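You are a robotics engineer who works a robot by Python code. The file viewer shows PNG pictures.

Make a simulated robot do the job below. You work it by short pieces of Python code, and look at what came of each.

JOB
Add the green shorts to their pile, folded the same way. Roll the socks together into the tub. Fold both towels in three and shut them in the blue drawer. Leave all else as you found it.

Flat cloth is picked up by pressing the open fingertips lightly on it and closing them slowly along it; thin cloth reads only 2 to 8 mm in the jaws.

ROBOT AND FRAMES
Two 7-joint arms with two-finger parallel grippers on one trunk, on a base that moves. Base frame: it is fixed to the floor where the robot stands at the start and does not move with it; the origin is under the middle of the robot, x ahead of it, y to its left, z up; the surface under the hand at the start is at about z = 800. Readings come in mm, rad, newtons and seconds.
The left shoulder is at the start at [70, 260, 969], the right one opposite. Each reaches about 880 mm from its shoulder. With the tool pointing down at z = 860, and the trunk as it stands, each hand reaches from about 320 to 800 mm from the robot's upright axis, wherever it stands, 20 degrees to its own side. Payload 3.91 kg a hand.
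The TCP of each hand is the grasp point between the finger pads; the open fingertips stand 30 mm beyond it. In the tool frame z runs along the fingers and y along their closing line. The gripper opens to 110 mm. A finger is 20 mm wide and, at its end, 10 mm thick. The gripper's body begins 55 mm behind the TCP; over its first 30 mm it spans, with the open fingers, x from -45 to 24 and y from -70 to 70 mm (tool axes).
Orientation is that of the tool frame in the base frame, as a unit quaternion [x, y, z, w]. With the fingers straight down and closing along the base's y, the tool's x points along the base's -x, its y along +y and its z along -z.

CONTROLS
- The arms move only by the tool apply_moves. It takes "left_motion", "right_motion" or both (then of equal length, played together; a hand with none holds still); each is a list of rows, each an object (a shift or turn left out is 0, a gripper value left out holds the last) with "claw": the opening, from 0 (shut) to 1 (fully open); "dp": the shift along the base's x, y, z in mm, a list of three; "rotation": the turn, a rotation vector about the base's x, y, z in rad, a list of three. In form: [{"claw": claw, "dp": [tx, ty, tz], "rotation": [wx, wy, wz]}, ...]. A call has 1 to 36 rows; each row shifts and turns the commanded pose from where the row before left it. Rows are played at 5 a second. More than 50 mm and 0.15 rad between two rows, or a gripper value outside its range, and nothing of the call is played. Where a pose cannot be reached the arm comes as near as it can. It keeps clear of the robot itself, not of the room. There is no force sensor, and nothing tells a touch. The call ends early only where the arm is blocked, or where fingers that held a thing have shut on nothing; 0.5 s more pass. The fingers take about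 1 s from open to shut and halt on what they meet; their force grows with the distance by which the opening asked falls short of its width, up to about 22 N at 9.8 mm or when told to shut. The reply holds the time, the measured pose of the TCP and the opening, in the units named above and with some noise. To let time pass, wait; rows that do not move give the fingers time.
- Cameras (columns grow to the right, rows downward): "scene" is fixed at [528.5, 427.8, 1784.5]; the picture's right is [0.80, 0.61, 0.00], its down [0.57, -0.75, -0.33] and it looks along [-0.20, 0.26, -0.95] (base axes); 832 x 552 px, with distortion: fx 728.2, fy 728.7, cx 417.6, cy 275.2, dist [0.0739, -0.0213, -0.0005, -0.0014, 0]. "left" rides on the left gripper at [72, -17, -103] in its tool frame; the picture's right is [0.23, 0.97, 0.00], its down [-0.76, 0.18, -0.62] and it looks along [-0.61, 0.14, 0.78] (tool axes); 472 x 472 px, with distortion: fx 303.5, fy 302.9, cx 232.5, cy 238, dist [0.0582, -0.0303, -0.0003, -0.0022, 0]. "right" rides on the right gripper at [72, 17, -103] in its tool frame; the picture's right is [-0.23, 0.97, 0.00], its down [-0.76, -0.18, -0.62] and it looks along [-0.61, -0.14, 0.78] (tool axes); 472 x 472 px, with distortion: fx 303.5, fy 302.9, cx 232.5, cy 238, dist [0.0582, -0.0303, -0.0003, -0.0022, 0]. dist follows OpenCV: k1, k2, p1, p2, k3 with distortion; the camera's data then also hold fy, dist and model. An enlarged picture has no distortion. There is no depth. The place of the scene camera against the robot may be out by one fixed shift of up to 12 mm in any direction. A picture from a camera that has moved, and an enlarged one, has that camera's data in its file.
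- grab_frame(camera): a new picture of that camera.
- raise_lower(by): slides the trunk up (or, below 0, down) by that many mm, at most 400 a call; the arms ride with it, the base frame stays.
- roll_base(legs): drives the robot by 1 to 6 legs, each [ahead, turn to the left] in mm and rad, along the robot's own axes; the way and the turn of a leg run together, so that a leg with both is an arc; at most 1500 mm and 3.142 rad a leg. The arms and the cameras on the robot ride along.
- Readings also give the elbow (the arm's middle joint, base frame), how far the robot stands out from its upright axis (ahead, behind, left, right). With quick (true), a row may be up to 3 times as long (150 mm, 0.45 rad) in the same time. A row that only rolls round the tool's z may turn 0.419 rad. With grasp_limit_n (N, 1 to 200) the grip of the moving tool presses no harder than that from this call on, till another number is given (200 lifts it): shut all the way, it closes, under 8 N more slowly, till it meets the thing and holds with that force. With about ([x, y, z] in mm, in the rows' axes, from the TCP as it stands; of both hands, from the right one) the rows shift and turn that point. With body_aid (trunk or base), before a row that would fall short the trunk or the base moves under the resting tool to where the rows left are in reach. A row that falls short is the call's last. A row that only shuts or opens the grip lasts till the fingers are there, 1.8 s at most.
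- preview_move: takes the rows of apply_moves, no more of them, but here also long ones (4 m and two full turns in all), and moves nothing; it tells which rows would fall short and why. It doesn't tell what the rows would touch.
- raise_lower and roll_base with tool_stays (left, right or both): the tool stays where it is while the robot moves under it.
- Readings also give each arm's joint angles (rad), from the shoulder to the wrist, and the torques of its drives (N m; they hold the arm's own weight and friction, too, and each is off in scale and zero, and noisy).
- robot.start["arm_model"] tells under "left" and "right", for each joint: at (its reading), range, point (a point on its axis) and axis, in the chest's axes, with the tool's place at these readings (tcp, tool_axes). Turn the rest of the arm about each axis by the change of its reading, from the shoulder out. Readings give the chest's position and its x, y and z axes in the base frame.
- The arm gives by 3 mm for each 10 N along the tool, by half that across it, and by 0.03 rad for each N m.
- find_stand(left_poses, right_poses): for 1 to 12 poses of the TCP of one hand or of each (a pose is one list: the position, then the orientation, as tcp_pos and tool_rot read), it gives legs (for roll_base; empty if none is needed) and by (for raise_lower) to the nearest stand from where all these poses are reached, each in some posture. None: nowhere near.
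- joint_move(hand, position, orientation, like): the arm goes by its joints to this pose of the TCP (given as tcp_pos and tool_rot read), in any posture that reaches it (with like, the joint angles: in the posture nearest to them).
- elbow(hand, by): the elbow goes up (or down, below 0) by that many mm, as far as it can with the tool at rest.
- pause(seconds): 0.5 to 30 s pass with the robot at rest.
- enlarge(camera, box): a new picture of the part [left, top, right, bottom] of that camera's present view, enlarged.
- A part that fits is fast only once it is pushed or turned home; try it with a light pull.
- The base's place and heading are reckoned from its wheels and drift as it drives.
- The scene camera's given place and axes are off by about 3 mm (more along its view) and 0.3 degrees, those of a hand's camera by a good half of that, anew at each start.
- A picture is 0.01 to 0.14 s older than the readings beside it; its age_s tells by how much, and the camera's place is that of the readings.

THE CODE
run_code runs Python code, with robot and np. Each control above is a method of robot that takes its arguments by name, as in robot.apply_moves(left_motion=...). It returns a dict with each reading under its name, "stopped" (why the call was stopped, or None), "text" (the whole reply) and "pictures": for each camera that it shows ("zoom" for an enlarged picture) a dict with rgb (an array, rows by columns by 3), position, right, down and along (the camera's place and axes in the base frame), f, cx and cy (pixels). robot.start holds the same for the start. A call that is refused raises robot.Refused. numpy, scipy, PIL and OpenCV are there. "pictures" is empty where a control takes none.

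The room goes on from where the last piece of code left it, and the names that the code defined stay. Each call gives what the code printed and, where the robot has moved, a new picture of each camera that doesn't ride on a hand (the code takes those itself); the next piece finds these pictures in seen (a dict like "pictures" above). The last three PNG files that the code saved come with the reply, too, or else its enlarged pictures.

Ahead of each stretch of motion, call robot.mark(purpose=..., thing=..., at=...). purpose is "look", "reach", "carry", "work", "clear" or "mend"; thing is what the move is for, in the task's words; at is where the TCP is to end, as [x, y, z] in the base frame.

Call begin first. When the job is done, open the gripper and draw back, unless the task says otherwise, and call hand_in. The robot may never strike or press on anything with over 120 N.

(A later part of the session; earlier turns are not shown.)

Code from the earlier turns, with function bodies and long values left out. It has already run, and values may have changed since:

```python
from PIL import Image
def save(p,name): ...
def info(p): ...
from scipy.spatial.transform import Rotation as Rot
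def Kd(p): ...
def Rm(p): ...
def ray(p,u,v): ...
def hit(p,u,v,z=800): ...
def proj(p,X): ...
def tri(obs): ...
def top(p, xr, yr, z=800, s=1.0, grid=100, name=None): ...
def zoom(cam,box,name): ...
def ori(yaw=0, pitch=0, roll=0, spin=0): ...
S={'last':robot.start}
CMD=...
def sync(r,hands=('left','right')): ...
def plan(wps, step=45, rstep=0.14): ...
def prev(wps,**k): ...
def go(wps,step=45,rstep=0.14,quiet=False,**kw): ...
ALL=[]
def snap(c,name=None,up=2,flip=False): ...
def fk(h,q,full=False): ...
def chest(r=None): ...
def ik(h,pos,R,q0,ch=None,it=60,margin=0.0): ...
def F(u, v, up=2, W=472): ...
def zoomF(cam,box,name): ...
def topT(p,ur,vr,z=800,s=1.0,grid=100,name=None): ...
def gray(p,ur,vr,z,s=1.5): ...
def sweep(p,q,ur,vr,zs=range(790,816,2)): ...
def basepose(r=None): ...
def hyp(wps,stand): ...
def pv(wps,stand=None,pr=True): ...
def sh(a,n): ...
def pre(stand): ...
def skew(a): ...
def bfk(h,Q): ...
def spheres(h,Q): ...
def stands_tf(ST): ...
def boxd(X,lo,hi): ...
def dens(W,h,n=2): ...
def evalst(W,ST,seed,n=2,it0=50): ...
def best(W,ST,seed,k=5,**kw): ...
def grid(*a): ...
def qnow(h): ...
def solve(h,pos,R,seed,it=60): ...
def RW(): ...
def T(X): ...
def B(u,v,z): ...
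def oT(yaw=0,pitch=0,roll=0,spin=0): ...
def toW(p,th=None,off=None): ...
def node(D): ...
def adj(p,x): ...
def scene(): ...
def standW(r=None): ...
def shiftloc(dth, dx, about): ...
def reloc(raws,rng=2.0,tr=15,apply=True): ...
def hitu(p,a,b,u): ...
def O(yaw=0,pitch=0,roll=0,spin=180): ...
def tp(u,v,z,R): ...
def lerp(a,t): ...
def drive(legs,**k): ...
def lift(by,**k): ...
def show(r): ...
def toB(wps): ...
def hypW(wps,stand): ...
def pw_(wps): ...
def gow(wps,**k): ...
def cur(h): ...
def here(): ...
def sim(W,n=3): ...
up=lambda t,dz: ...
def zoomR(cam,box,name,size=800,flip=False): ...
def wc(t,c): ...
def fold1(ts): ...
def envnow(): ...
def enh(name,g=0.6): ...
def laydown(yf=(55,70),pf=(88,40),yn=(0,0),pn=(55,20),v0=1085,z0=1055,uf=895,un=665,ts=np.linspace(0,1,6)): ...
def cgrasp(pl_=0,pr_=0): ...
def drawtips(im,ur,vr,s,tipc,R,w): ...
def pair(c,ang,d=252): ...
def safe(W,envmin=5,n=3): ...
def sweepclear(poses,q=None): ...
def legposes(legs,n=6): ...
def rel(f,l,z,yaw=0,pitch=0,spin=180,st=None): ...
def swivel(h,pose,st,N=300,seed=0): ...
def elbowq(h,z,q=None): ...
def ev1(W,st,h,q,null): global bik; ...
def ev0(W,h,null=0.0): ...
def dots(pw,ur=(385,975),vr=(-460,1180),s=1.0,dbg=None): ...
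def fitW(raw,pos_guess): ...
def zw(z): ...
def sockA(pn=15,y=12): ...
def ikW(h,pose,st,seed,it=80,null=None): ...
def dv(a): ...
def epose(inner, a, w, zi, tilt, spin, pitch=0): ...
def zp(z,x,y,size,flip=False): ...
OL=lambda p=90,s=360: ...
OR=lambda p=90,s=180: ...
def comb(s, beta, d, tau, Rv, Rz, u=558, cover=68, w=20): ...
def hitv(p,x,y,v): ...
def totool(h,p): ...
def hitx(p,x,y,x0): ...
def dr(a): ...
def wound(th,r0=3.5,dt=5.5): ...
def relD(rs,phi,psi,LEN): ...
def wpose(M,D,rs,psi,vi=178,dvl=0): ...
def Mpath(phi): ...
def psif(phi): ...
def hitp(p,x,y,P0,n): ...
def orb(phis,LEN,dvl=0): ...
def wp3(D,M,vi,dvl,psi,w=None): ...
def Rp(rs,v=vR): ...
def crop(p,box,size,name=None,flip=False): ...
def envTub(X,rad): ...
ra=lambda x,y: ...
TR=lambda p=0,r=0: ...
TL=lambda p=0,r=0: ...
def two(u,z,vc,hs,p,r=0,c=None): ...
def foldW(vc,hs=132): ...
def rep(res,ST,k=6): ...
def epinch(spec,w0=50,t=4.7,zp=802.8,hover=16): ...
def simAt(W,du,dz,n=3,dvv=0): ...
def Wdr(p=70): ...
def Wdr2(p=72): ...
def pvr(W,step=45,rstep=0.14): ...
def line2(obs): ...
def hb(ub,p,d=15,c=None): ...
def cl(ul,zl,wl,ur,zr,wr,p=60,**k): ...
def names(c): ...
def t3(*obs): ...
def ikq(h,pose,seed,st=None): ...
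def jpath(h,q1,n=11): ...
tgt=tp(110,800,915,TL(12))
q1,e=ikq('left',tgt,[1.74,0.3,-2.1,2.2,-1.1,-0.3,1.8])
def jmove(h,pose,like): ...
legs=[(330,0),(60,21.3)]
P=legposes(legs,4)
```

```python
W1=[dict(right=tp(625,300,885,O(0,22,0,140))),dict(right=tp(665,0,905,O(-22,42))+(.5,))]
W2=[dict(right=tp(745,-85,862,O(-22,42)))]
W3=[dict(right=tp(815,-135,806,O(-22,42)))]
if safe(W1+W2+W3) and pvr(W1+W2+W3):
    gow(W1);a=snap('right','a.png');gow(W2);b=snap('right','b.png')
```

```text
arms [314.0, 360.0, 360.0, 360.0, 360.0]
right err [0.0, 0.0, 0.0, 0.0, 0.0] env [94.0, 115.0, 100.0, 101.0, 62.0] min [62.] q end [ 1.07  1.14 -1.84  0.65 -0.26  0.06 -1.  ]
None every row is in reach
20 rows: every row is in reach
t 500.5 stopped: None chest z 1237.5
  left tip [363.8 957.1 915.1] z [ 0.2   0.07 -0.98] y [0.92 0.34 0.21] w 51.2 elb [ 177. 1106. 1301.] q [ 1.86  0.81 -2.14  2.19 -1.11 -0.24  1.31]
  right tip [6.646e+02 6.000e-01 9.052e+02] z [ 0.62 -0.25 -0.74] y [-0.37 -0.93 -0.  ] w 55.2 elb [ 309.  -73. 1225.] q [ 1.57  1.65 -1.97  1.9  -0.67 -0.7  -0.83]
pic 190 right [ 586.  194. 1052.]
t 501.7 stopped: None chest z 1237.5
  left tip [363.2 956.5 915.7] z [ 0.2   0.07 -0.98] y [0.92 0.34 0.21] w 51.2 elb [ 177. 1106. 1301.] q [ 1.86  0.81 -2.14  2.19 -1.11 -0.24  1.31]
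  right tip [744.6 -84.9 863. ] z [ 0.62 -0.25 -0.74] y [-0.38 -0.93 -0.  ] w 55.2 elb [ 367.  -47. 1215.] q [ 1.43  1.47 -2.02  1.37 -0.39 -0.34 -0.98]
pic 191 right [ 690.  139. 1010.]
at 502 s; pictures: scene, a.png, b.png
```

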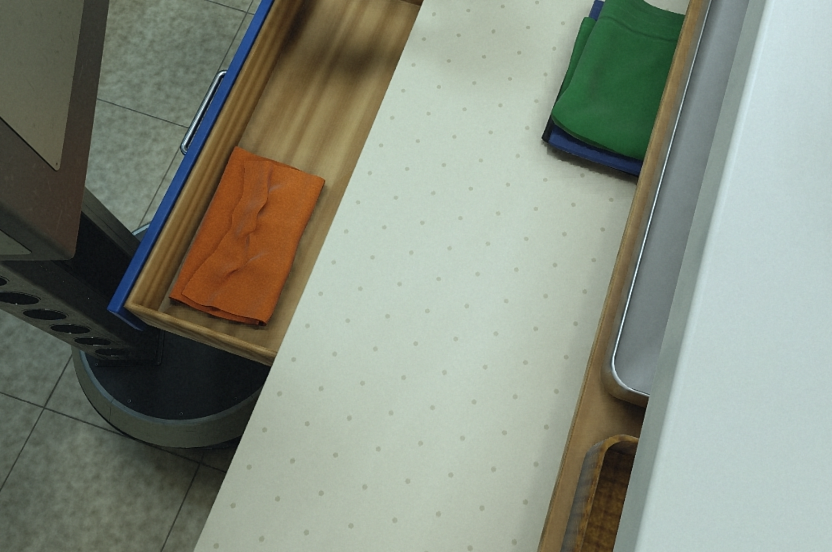

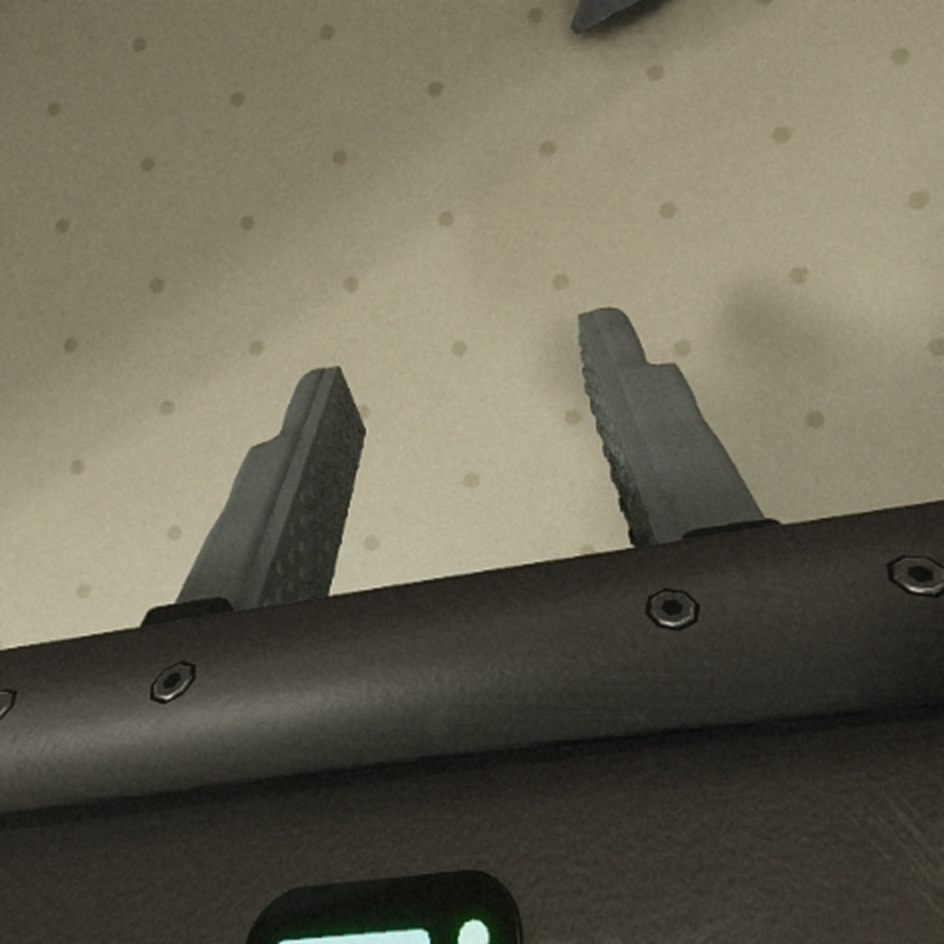

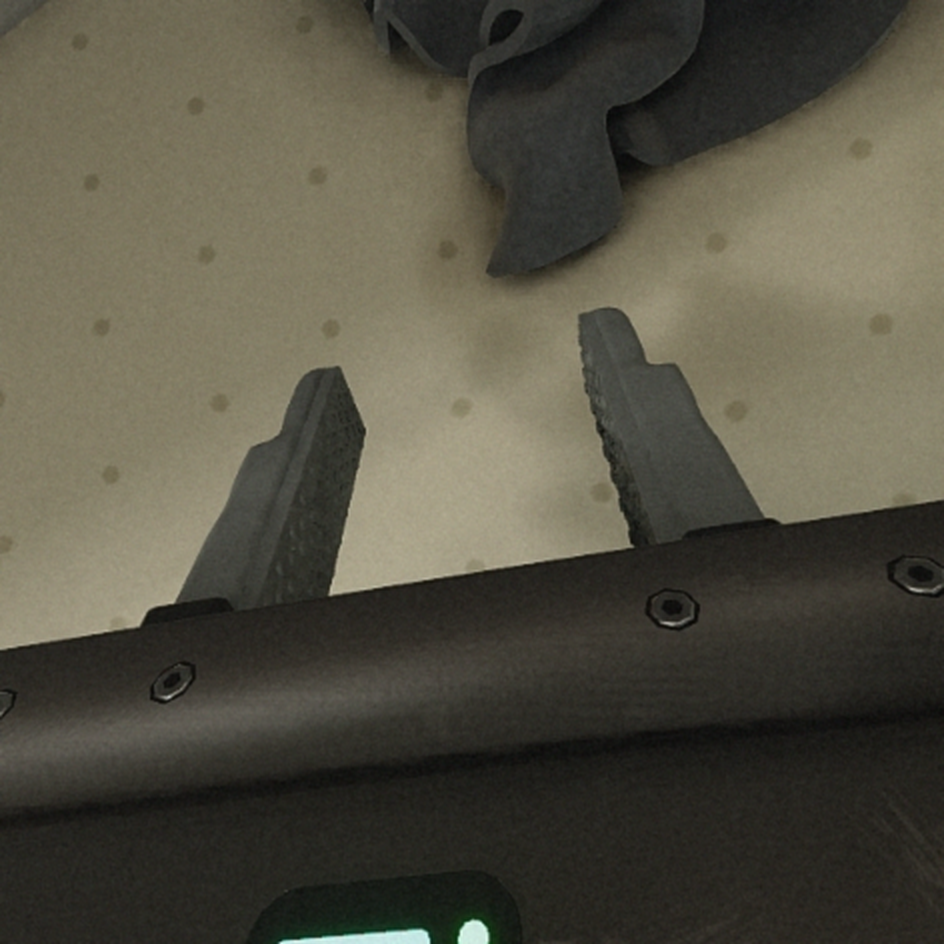

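```python
reloc([ALL[191]],rng=.5,tr=6,apply=False)
P190=toW(ALL[190]);P191=toW(ALL[191])
print('corner',tri([(P190,573/2,29/2),(P191,489/2,273/2)]))
for x,y in((489,273),(540,268),(605,238),(622,200),(503,195),(480,172),(467,130),(608,110)):
    print((x,y),[hit(P191,x/2,y/2,zz).round().tolist() for zz in (805,820)])
z=zoomR('right',[170,0,400,170],'a.png',1000)
im=np.array(Image.open('a.png')).astype(float);Image.fromarray(np.clip(im*2.2,0,255).astype('uint8')).save('a.png')
im=top(P191,(740,940),(-260,-40),810,4,grid=20);Image.fromarray(np.clip(np.array(im)*1.8,0,255).astype('uint8')).save('b.png')
```

```text
reloc dots 13 / 13 dth 0.45 shift [ -1.5 -12.2] rms 1.25
corner (array([ 785.314444  , -109.29855631,  806.30175913]), [0.20455920219738366, 0.20455920219749255])
(489, 273) [[786.0, -110.0, 805.0], [780.0, -108.0, 820.0]]
(540, 268) [[777.0, -125.0, 805.0], [772.0, -122.0, 820.0]]
(605, 238) [[773.0, -148.0, 805.0], [768.0, -143.0, 820.0]]
(622, 200) [[780.0, -159.0, 805.0], [775.0, -154.0, 820.0]]
(503, 195) [[806.0, -128.0, 805.0], [798.0, -125.0, 820.0]]
(480, 172) [[817.0, -126.0, 805.0], [809.0, -123.0, 820.0]]
(467, 130) [[832.0, -130.0, 805.0], [823.0, -127.0, 820.0]]
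(608, 110) [[809.0, -171.0, 805.0], [801.0, -165.0, 820.0]]
at 502 s; pictures: a.png, b.png
```

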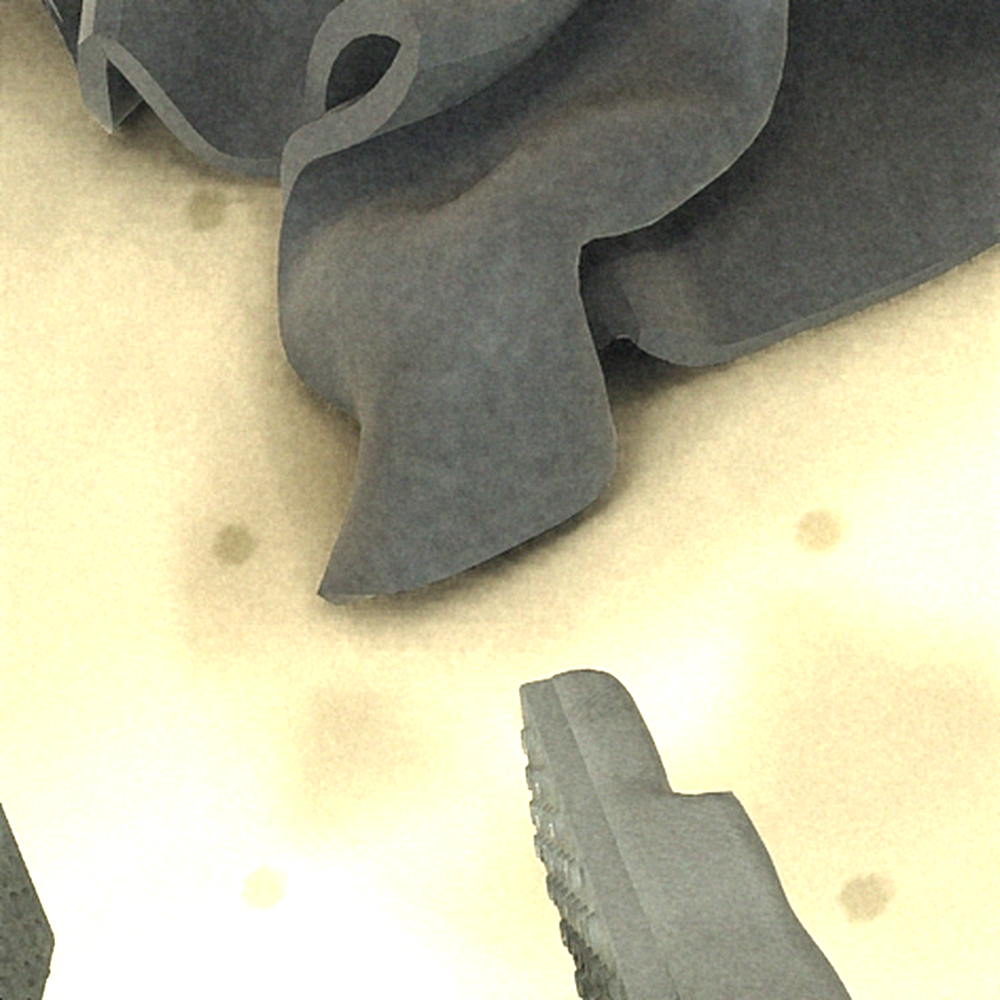

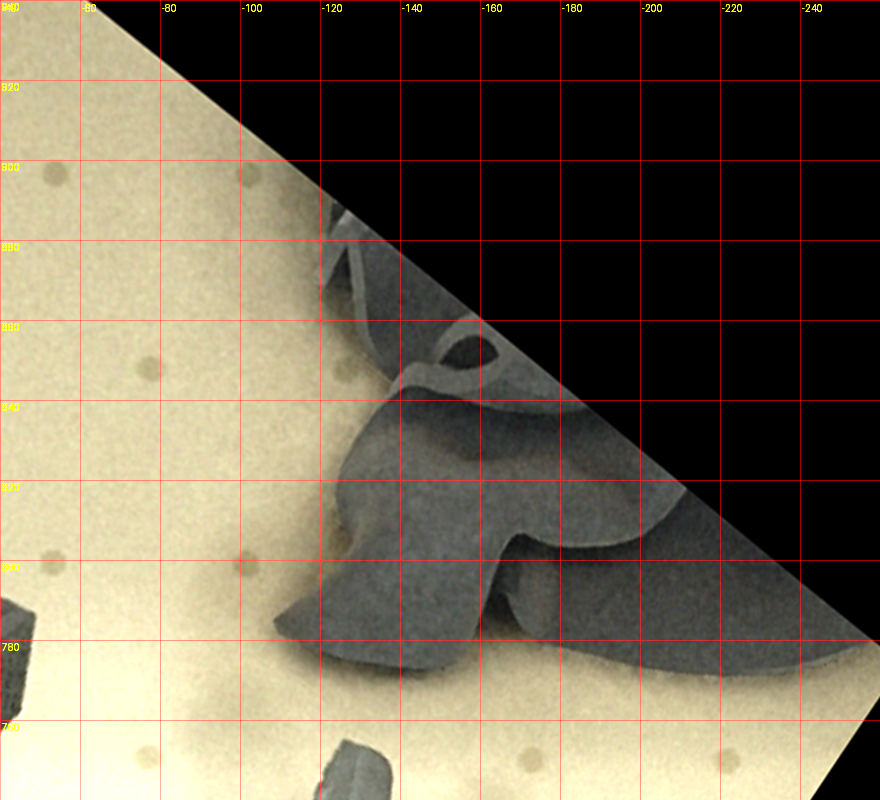

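```python
def gp(w,vin=-147,dz=0,c=None,du=0):
    tl=min(8,np.degrees(np.arcsin(5/(w+10))))
    R=Rot.from_rotvec(np.radians(-tl)*np.array([np.cos(np.radians(-6)),np.sin(np.radians(-6)),0]))*O(-6,42)
    M=R.as_matrix();y=M[:,1];c0=np.array([793.+du,vin,0])-y*w/2;c0[2]=0
    low=min((c0+sx*10*M[:,0]+sy*y)[2] for sx in(-1,1) for sy in(-w/2,-w/2-10))
    return dict(right=tp(c0[0],c0[1],799.3-low+dz,R)+(w/110 if c is None else c,))
d=gp(46);print(d['right'][0]+30*d['right'][1].as_matrix()[:,2],d['right'][1].as_matrix()[:,1])
W=[gp(48,dz=26,du=-8),dict(gp(48),n=3)]
shut=[gp(w,vin=-147+(48-w)*.2) for w in np.linspace(48,13,7)[1:]]+[gp(8,vin=-139,dz=.5,c=0)]
if safe(W+shut):
    gow(W,step=25);snap('right','b.png')
```

```text
[ 795.39455259 -124.21735392  808.91100993] [-0.10411098 -0.99054983  0.08928571]
arms [360.0, 360.0, 360.0, 360.0, 360.0, 360.0, 360.0, 360.0, 360.0, 360.0]
right err [0.0, 0.0, 0.0, 0.0, 0.0, 0.0, 0.0, 0.0, 0.0, 0.0] env [101.0, 88.0, 62.0, 61.0, 61.0, 60.0, 59.0, 59.0, 59.0, 59.0] min [59.] q end [ 0.87  1.25 -1.5   0.78 -0.26  0.06 -1.46]
None every row is in reach
t 503.4 stopped: None chest z 1237.3
  left tip [363.  957.  915.5] z [ 0.2   0.07 -0.98] y [0.92 0.34 0.21] w 51.2 elb [ 177. 1106. 1301.] q [ 1.86  0.81 -2.14  2.19 -1.11 -0.24  1.31]
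  right tip [ 795.  -122.9  809.9] z [ 0.66 -0.13 -0.74] y [-0.1  -0.99  0.09] w 47.7 elb [ 425.    2. 1165.] q [ 1.19  1.23 -2.14  0.8  -0.05  0.12 -1.11]
pic 192 right [752. 122. 958.]
at 503 s; pictures: scene, b.png
```

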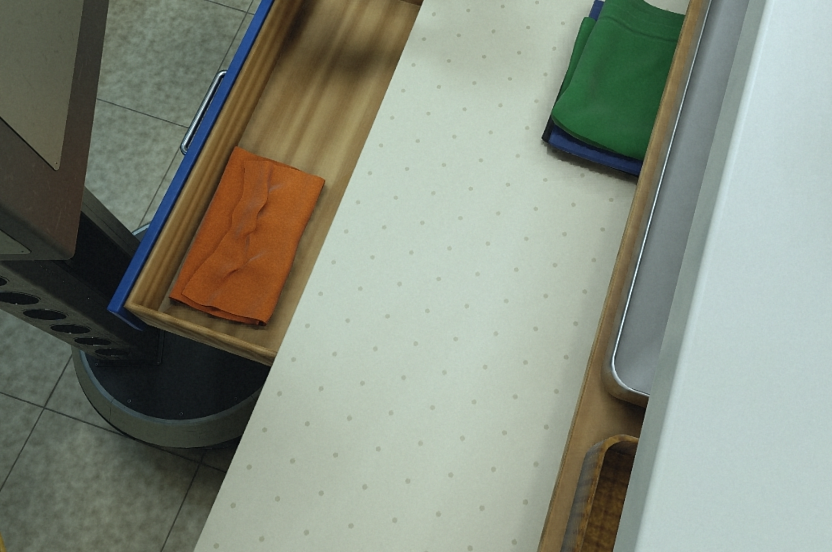

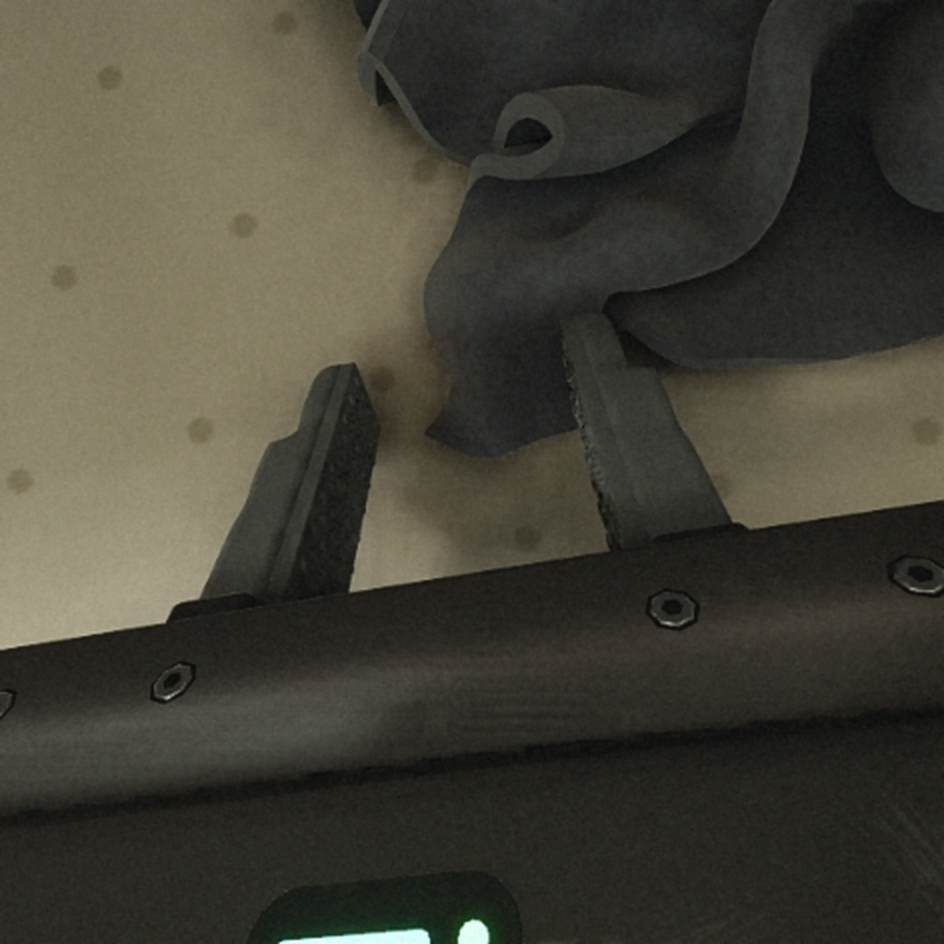

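```python
gow(shut);snap('right','a.png')
W=[dict(right=tp(775,-100,845,O(-8,40))),dict(right=tp(730,110,865,O(-10,30))),dict(right=tp(645,270,890,O(-15,18)))]
if S['ok'] and S['last']['right_grip_width']>2.5 and safe(W) and pvr(W):
    robot.mark(purpose='carry',thing='grey towel',at=B(505,730,840).tolist())
    gow(W,step=35);snap('right','b.png')
```

```text
t 505.2 stopped: None chest z 1237.3
  left tip [363.2 957.1 915.3] z [ 0.2   0.07 -0.98] y [0.92 0.34 0.21] w 51.2 elb [ 176. 1107. 1301.] q [ 1.86  0.81 -2.14  2.19 -1.11 -0.24  1.31]
  right tip [ 793.8 -133.4  809.6] z [ 0.66 -0.17 -0.73] y [-0.1  -0.98  0.14] w 6.9 elb [ 426.    3. 1164.] q [ 1.18  1.22 -2.15  0.8  -0.05  0.09 -1.14]
pic 193 right [752. 120. 957.]
arms [360.0, 360.0, 360.0, 360.0]
right err [0.0, 0.0, 0.0, 0.0] env [59.0, 98.0, 65.0, 82.0] min [59.] q end [ 1.63  1.   -1.91  1.97 -1.3  -0.39 -0.  ]
None every row is in reach
12 rows: every row is in reach
t 508.8 stopped: None chest z 1238.7
  left tip [363.6 956.4 915.9] z [ 0.2   0.07 -0.98] y [0.92 0.34 0.21] w 51.2 elb [ 177. 1106. 1301.] q [ 1.86  0.81 -2.14  2.18 -1.11 -0.24  1.31]
  right tip [644.4 270.1 890.1] z [ 0.3  -0.08 -0.95] y [-0.26 -0.96 -0.  ] w 5.7 elb [ 502.   80. 1251.] q [ 1.67  0.98 -1.97  1.97 -1.26 -0.38  0.  ]
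pic 194 right [ 544.  442. 1039.]
at 509 s; pictures: scene, a.png, b.png
```

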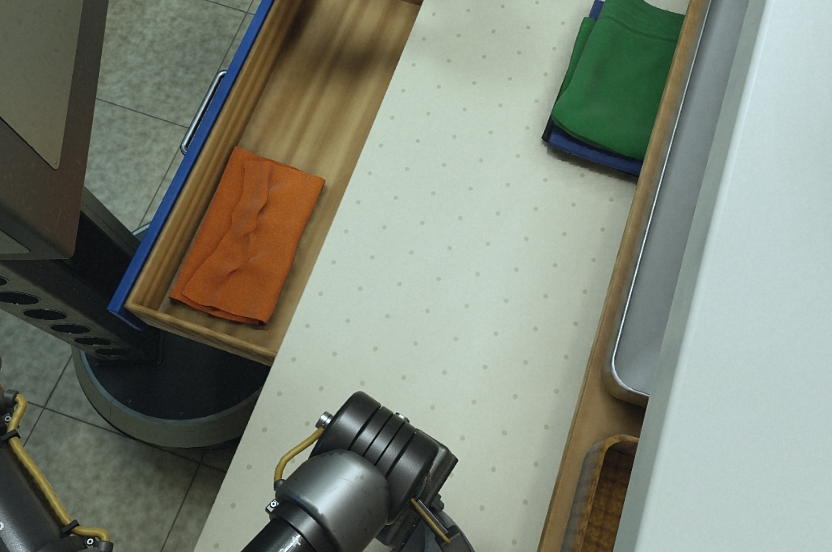

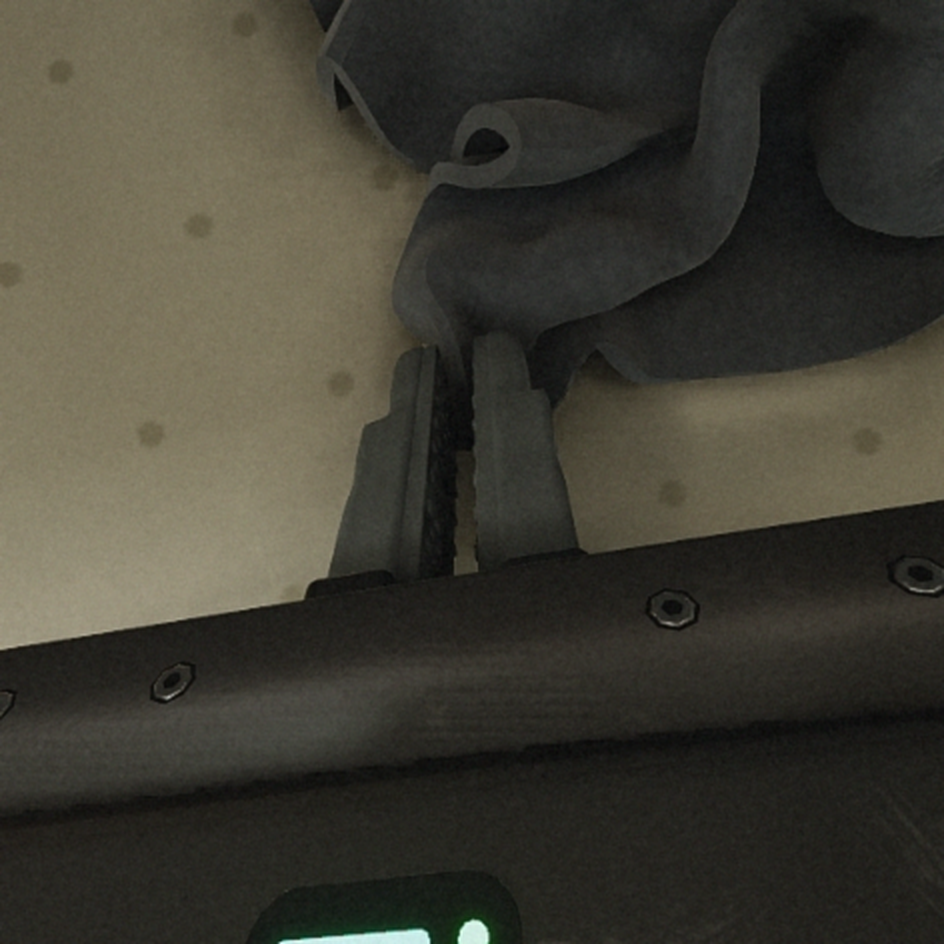

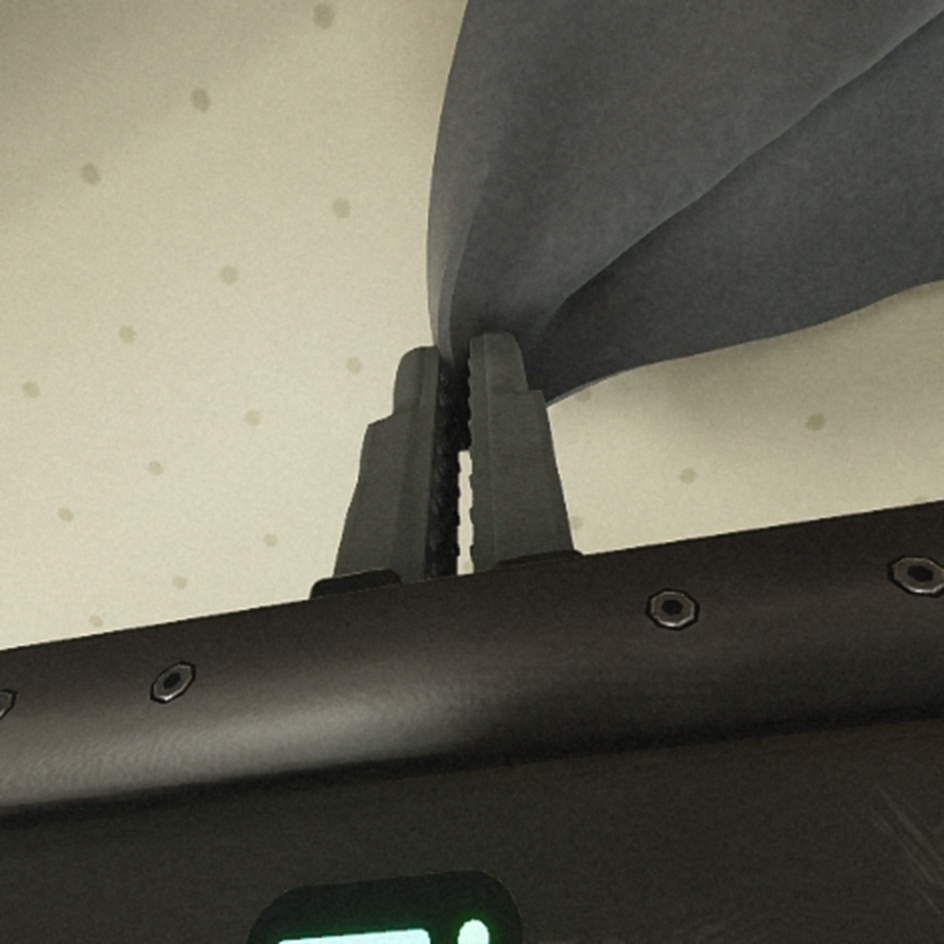

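```python
W=[dict(right=tp(570,480,885,O(-15,12))),dict(right=tp(520,660,850,O(-12,8))),dict(right=tp(505,715,818,O(-10,5)))]
if safe(W) and pvr(W):
    gow(W,step=35);snap('right','b.png');s=scene(); top(s,(320,800),(100,850),804,1.3,grid=50,name='a.png')
```

```text
arms [360.0, 360.0, 200.0, 156.0]
right err [0.0, 0.0, 0.0, 0.0] env [82.0, 92.0, 135.0, 107.0] min [82.] q end [ 1.56 -0.22 -2.09  1.25 -1.12  0.06  0.45]
None every row is in reach
12 rows: every row is in reach
t 512.8 stopped: None chest z 1241.7
  left tip [363.6 956.4 915.6] z [ 0.2   0.07 -0.98] y [0.92 0.34 0.21] w 51.2 elb [ 178. 1107. 1302.] q [ 1.85  0.81 -2.14  2.18 -1.1  -0.25  1.31]
  right tip [504.6 715.2 818.2] z [ 0.09 -0.01 -1.  ] y [-0.17 -0.99 -0.  ] w 5.7 elb [ 487.  506. 1212.] q [ 1.53 -0.21 -2.04  1.23 -1.16  0.03  0.42]
pic 195 right [300. 825. 957.]
at 513 s; pictures: scene, b.png, a.png
```

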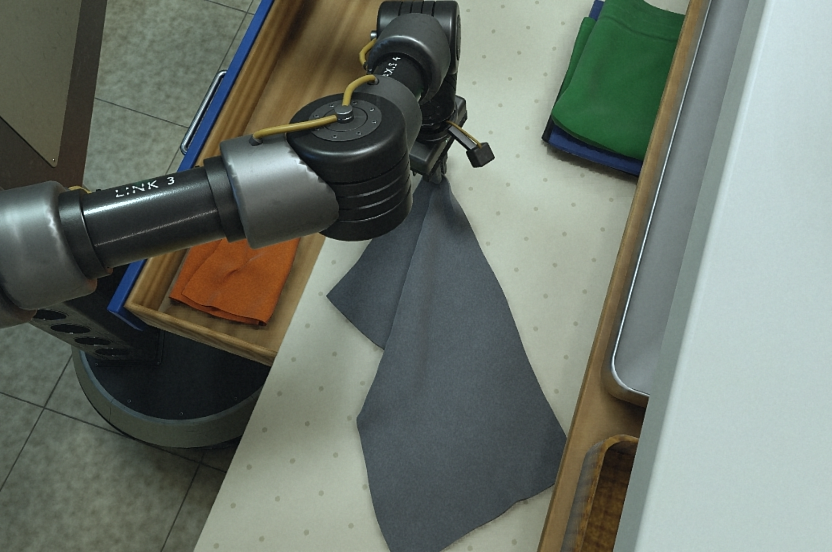

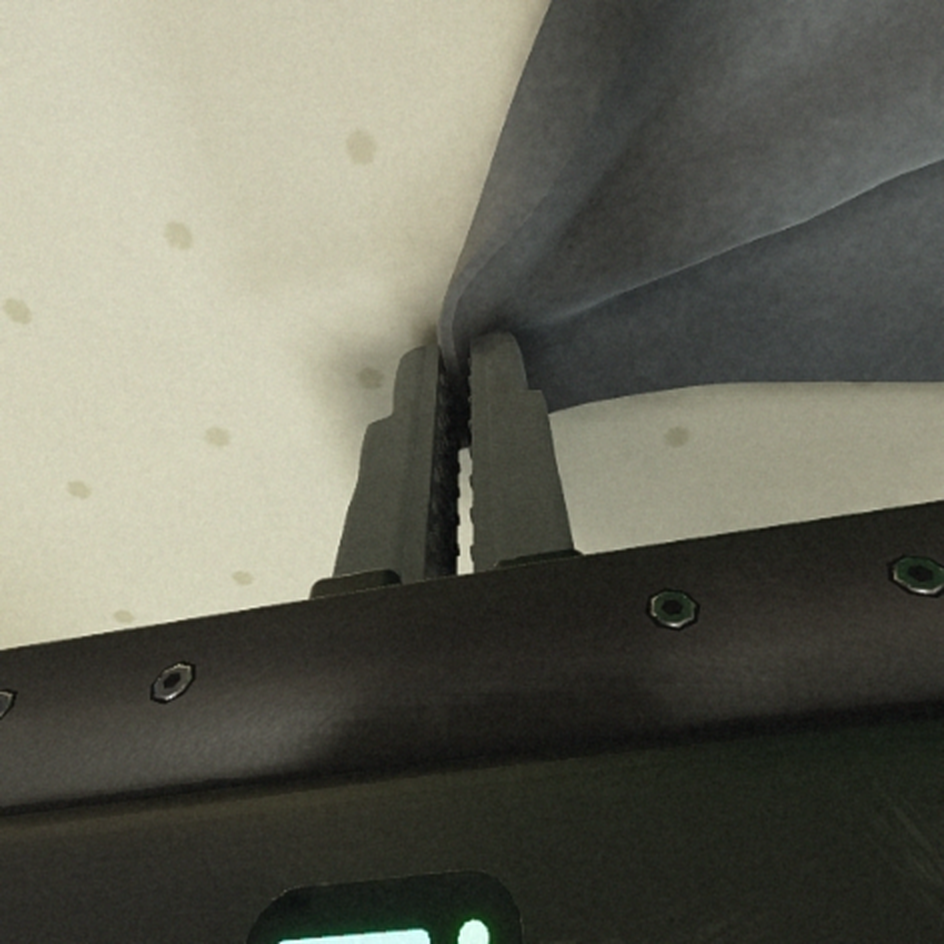

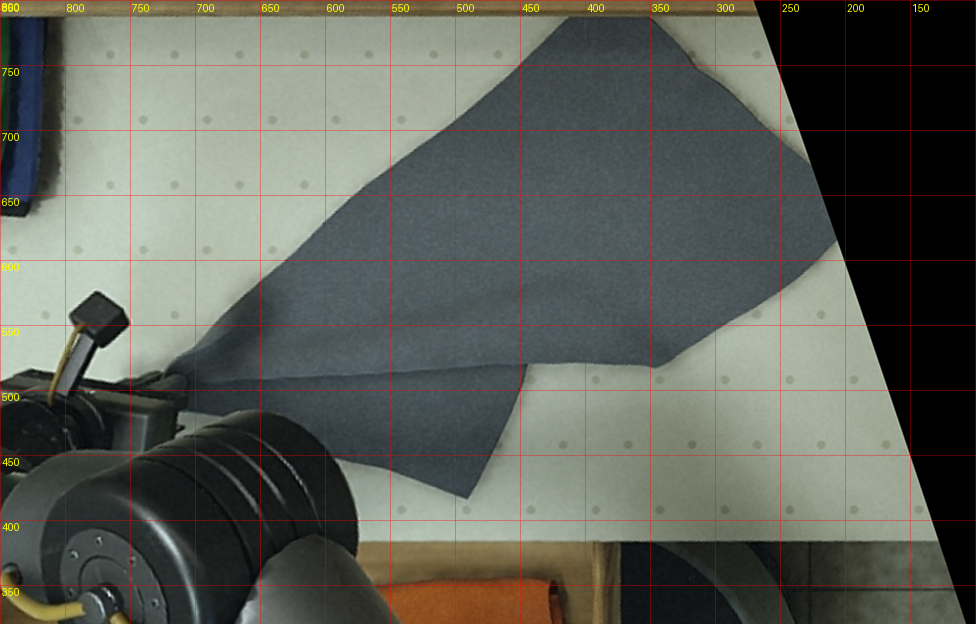

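```python
W=[dict(right=tp(507,730,820,O(-10,5))+(.36,),n=3),dict(right=tp(509,742,836,O(-10,5))+(.45,),n=2),dict(right=tp(480,700,890,O(-5,8,0,140))+(.45,))]
if safe(W) and pvr(W):
    robot.mark(purpose='clear',thing='grey towel',at=B(*W[-1]['right'][0]).tolist())
    gow(W,step=30)
    legs=[(-14,-20.3)]
    if S['ok'] and sweepclear(legposes(legs,4))>20:
        robot.mark(purpose='reach',thing='grey towel',at=B(440,500,835).tolist())
        h0=standW()[1];r=drive(legs);shiftloc(np.radians(-(standW()[1]-h0)*0.02),[0,0],standW()[0])
        a=snap('right','c.png');b=snap('left','b.png');reloc([a,b])
    s=scene(); top(s,(320,800),(200,900),804,1.4,grid=50,name='a.png')
```

```text
arms [156.0, 144.0, 134.0, 155.0]
right err [0.0, 0.0, 0.0, 0.0] env [107.0, 109.0, 125.0, 156.0] min [107.] q end [ 1.71 -0.18 -2.01  1.54 -1.19  0.04  1.28]
None every row is in reach
10 rows: every row is in reach
t 515.3 stopped: None chest z 1242.1
  left tip [363.3 956.9 915.5] z [ 0.2   0.07 -0.98] y [0.92 0.34 0.21] w 51.2 elb [ 178. 1107. 1302.] q [ 1.85  0.81 -2.14  2.18 -1.1  -0.25  1.31]
  right tip [479.4 699.7 889.9] z [ 0.14 -0.01 -0.99] y [-0.7  -0.71 -0.09] w 50.0 elb [ 496.  494. 1272.] q [ 1.69 -0.17 -1.97  1.53 -1.23  0.01  1.25]
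sweep {'left': [207.0, 199.0, 196.0, 196.0, 196.0], 'right': [153.0, 159.0, 169.0, 175.0, 175.0]}
t 517.3 stopped: None chest z 1242.0
  left tip [488.7 805.8 915.8] z [ 0.21 -0.   -0.98] y [ 0.98 -0.01  0.21] w 51.2 elb [ 368. 1013. 1302.] q [ 1.85  0.81 -2.14  2.18 -1.1  -0.25  1.31]
  right tip [506.  524.4 889.9] z [ 0.13 -0.06 -0.99] y [-0.91 -0.41 -0.09] w 50.0 elb [ 448.  326. 1272.] q [ 1.69 -0.17 -1.97  1.53 -1.23  0.01  1.25]
  stand (odometry) [ 16. 503.] -1.2 [540.0, 280.0, 590.0, 330.0]
pic 196 right [ 320.  590. 1028.]
pic 197 left [ 128.  967. 1043.]
reloc dots 39 / 55 dth -0.02 shift [ 1.7 -0.8] rms 2.18
  stand [ 18. 503.] -0.8
at 517 s; pictures: scene, c.png, b.png, a.png
```

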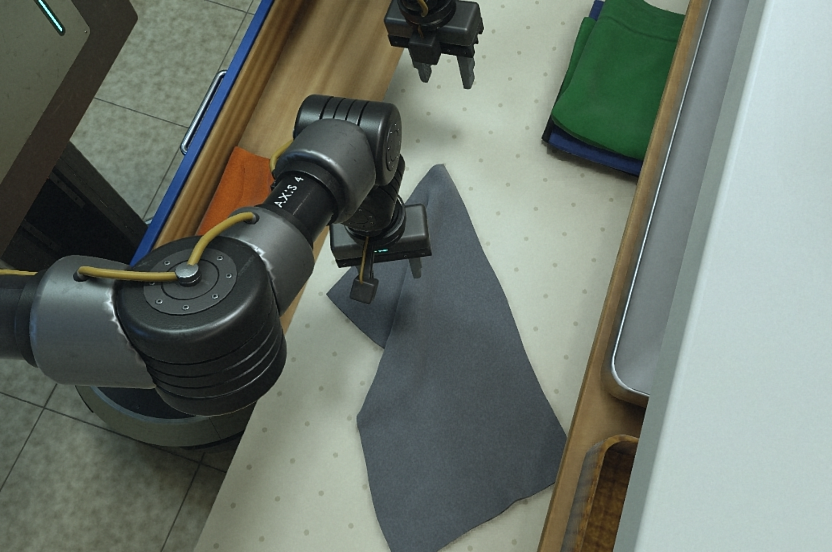

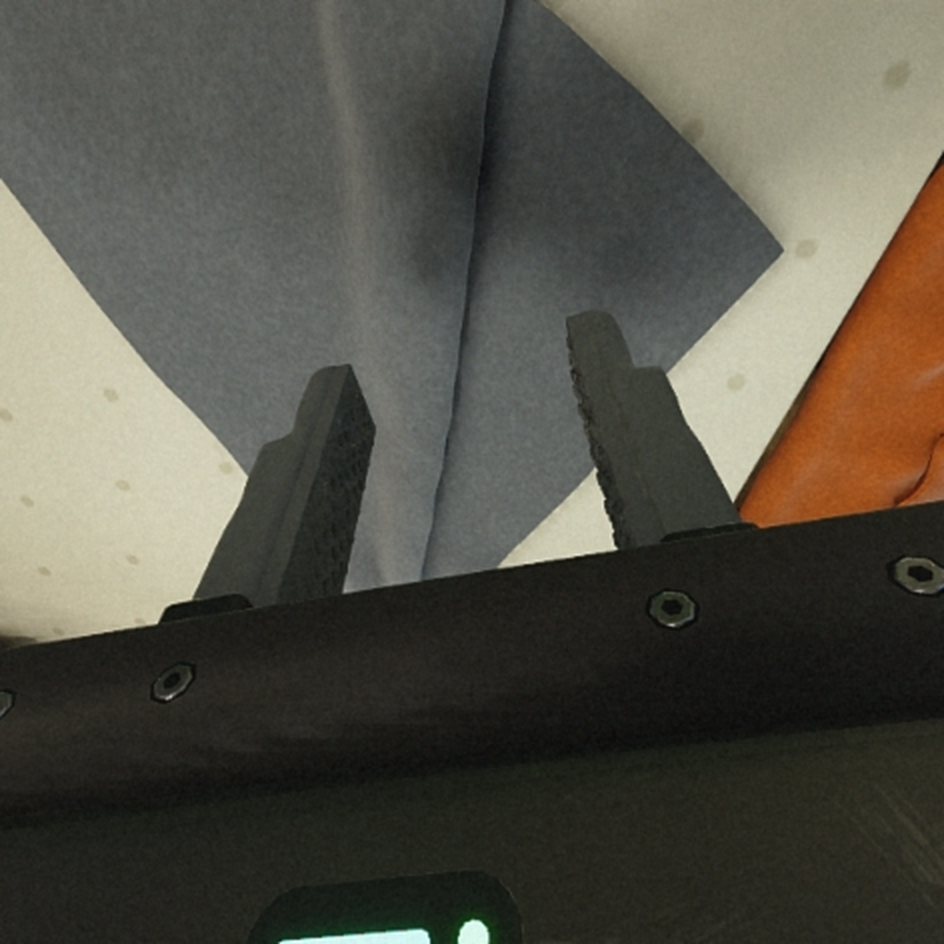

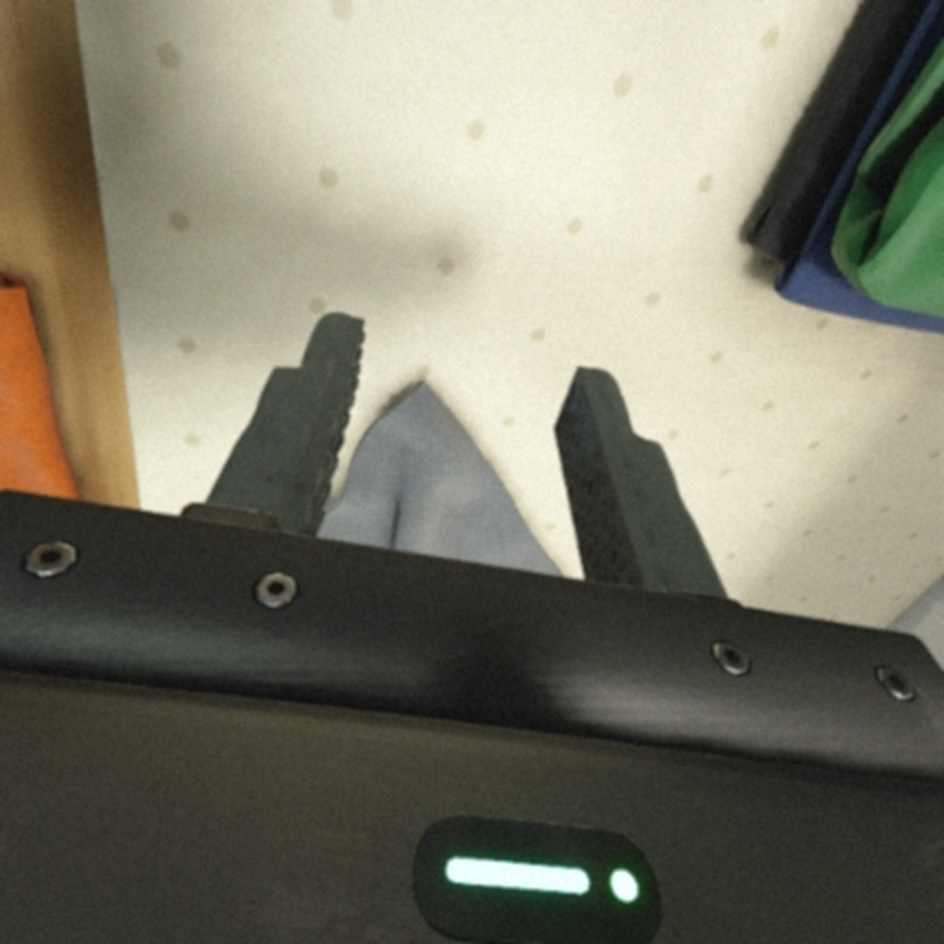

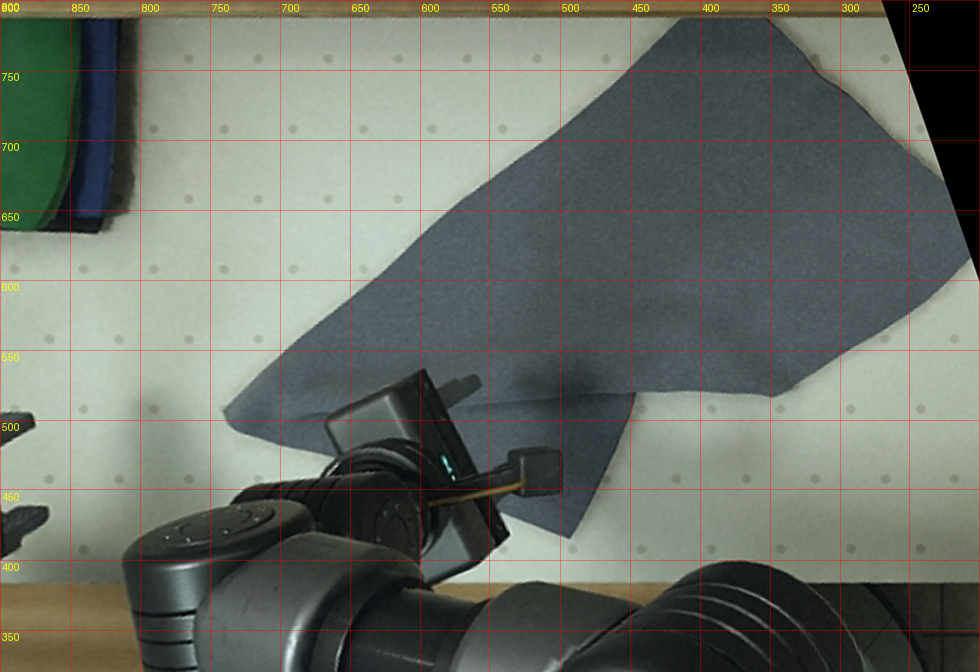

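```python
PL=toW(ALL[197]);PR=toW(ALL[196])
for x,y in((422,382),(398,402),(372,428),(355,458),(330,510),(470,440),(520,515)): print('L',hit(PL,x/2,y/2,805).round(1))
for x,y in((783,250),(730,303),(675,360),(590,470),(700,160),(630,80)): print('R',hit(PR,x/2,y/2,804.5).round(1))
z=zoomR('left',[150,170,290,290],'a.png',800)
```

```text
L [508.1 739.1 805. ]
L [498.8 727.1 805. ]
L [488.8 711.2 805. ]
L [483.  692.4 805. ]
L [474.2 656.6 805. ]
L [538.9 708.  805. ]
L [582.1 656.7 805. ]
R [415.  495.8 804.5]
R [423.5 516.1 804.5]
R [433.2 540.6 804.5]
R [447.6 596.3 804.5]
R [452.1 476.7 804.5]
R [480.6 461.4 804.5]
at 517 s; pictures: a.png
```

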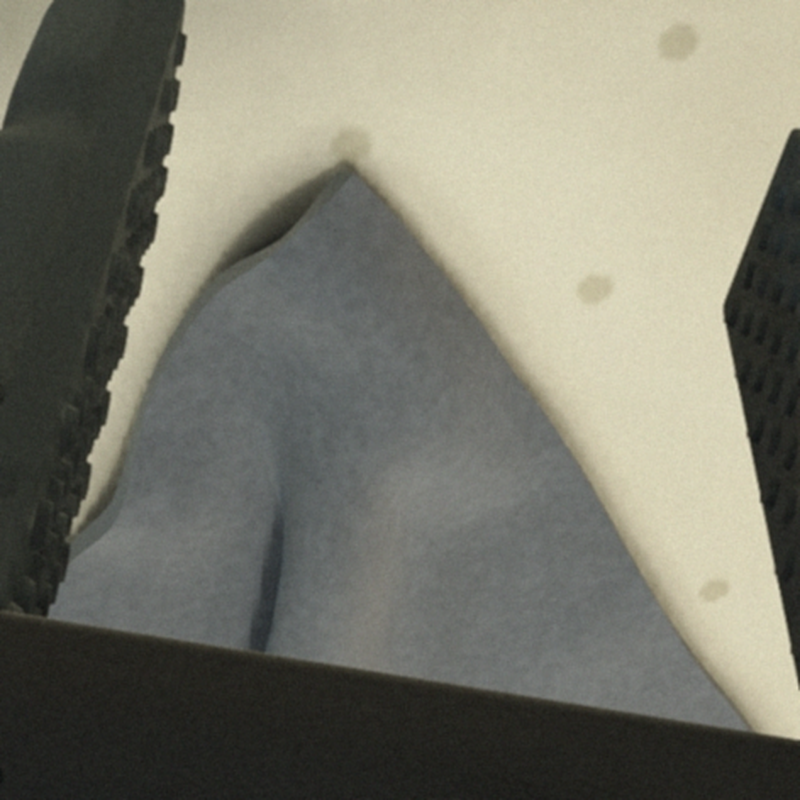

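```python
spec=dict(left=((527,701),-40,360,4),right=((457.1,493.8),-25,180,-4))
down,shut=epinch(spec,hover=20)
print([ (d[0]+30*d[1].as_matrix()[:,2]).round(1).tolist()+d[1].as_matrix()[:,2].round(2).tolist() for d in down[1].values()])
if safe(down+shut) and pvr(down+shut):
    robot.mark(purpose='reach',thing='grey towel',at=B(*down[1]['left'][0]).tolist())
    gow(down,step=35)
    snap('left','b.png');snap('right','c.png')
```

```text
Traceback (most recent call last):
  File "code224", line 3, in <module>
    print([ (d[0]+30*d[1].as_matrix()[:,2]).round(1).tolist()+d[1].as_matrix()[:,2].round(2).tolist() for d in down[1].values()])
             ~^^^
TypeError: 'int' object is not subscriptable
at 517 s; pictures: none, as the robot has not moved
```

```python
print([down[0][h][1].as_matrix()[:,2].round(2).tolist() for h in('left','right')])
if safe(down+shut) and pvr(down+shut):
    robot.mark(purpose='reach',thing='grey towel',at=B(*down[1]['left'][0]).tolist())
    gow(down,step=35)
    snap('left','b.png');snap('right','c.png')
```

```text
[[0.03, -0.11, -0.99], [0.11, 0.02, -0.99]]
arms [155.0, 133.0, 133.0, 133.0, 132.0, 132.0, 132.0, 131.0, 130.0, 130.0]
left err [0.0, 0.0, 0.0, 0.0, 0.0, 0.0, 0.0, 0.0, 0.0, 0.0] env [196.0, 107.0, 87.0, 87.0, 86.0, 86.0, 85.0, 85.0, 85.0, 86.0] min [85.] q end [ 1.46  0.59 -1.96  1.77 -0.97 -0.18  0.45]
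right err [0.0, 0.0, 0.0, 0.0, 0.0, 0.0, 0.0, 0.0, 0.0, 0.0] env [174.0, 107.0, 87.0, 87.0, 86.0, 86.0, 85.0, 85.0, 85.0, 86.0] min [85.] q end [ 1.52 -0.09 -2.07  1.75 -1.13 -0.3   2.26]
None every row is in reach
17 rows: every row is in reach
t 519.5 stopped: None chest z 1242.4
  left tip [507.5 717.3 803.9] z [ 0.02 -0.11 -0.99] y [ 0.77 -0.64  0.09] w 51.0 elb [ 429.  931. 1227.] q [ 1.58  0.55 -2.15  1.8  -0.89 -0.1   0.52]
  right tip [433.9 505.9 803.9] z [ 0.11  0.03 -0.99] y [-0.9   0.43 -0.09] w 49.8 elb [ 456.  290. 1190.] q [ 1.46 -0.07 -1.99  1.75 -1.18 -0.29  2.23]
pic 198 left [244. 918. 930.]
pic 199 right [200. 531. 929.]
at 520 s; pictures: scene, b.png, c.png
```

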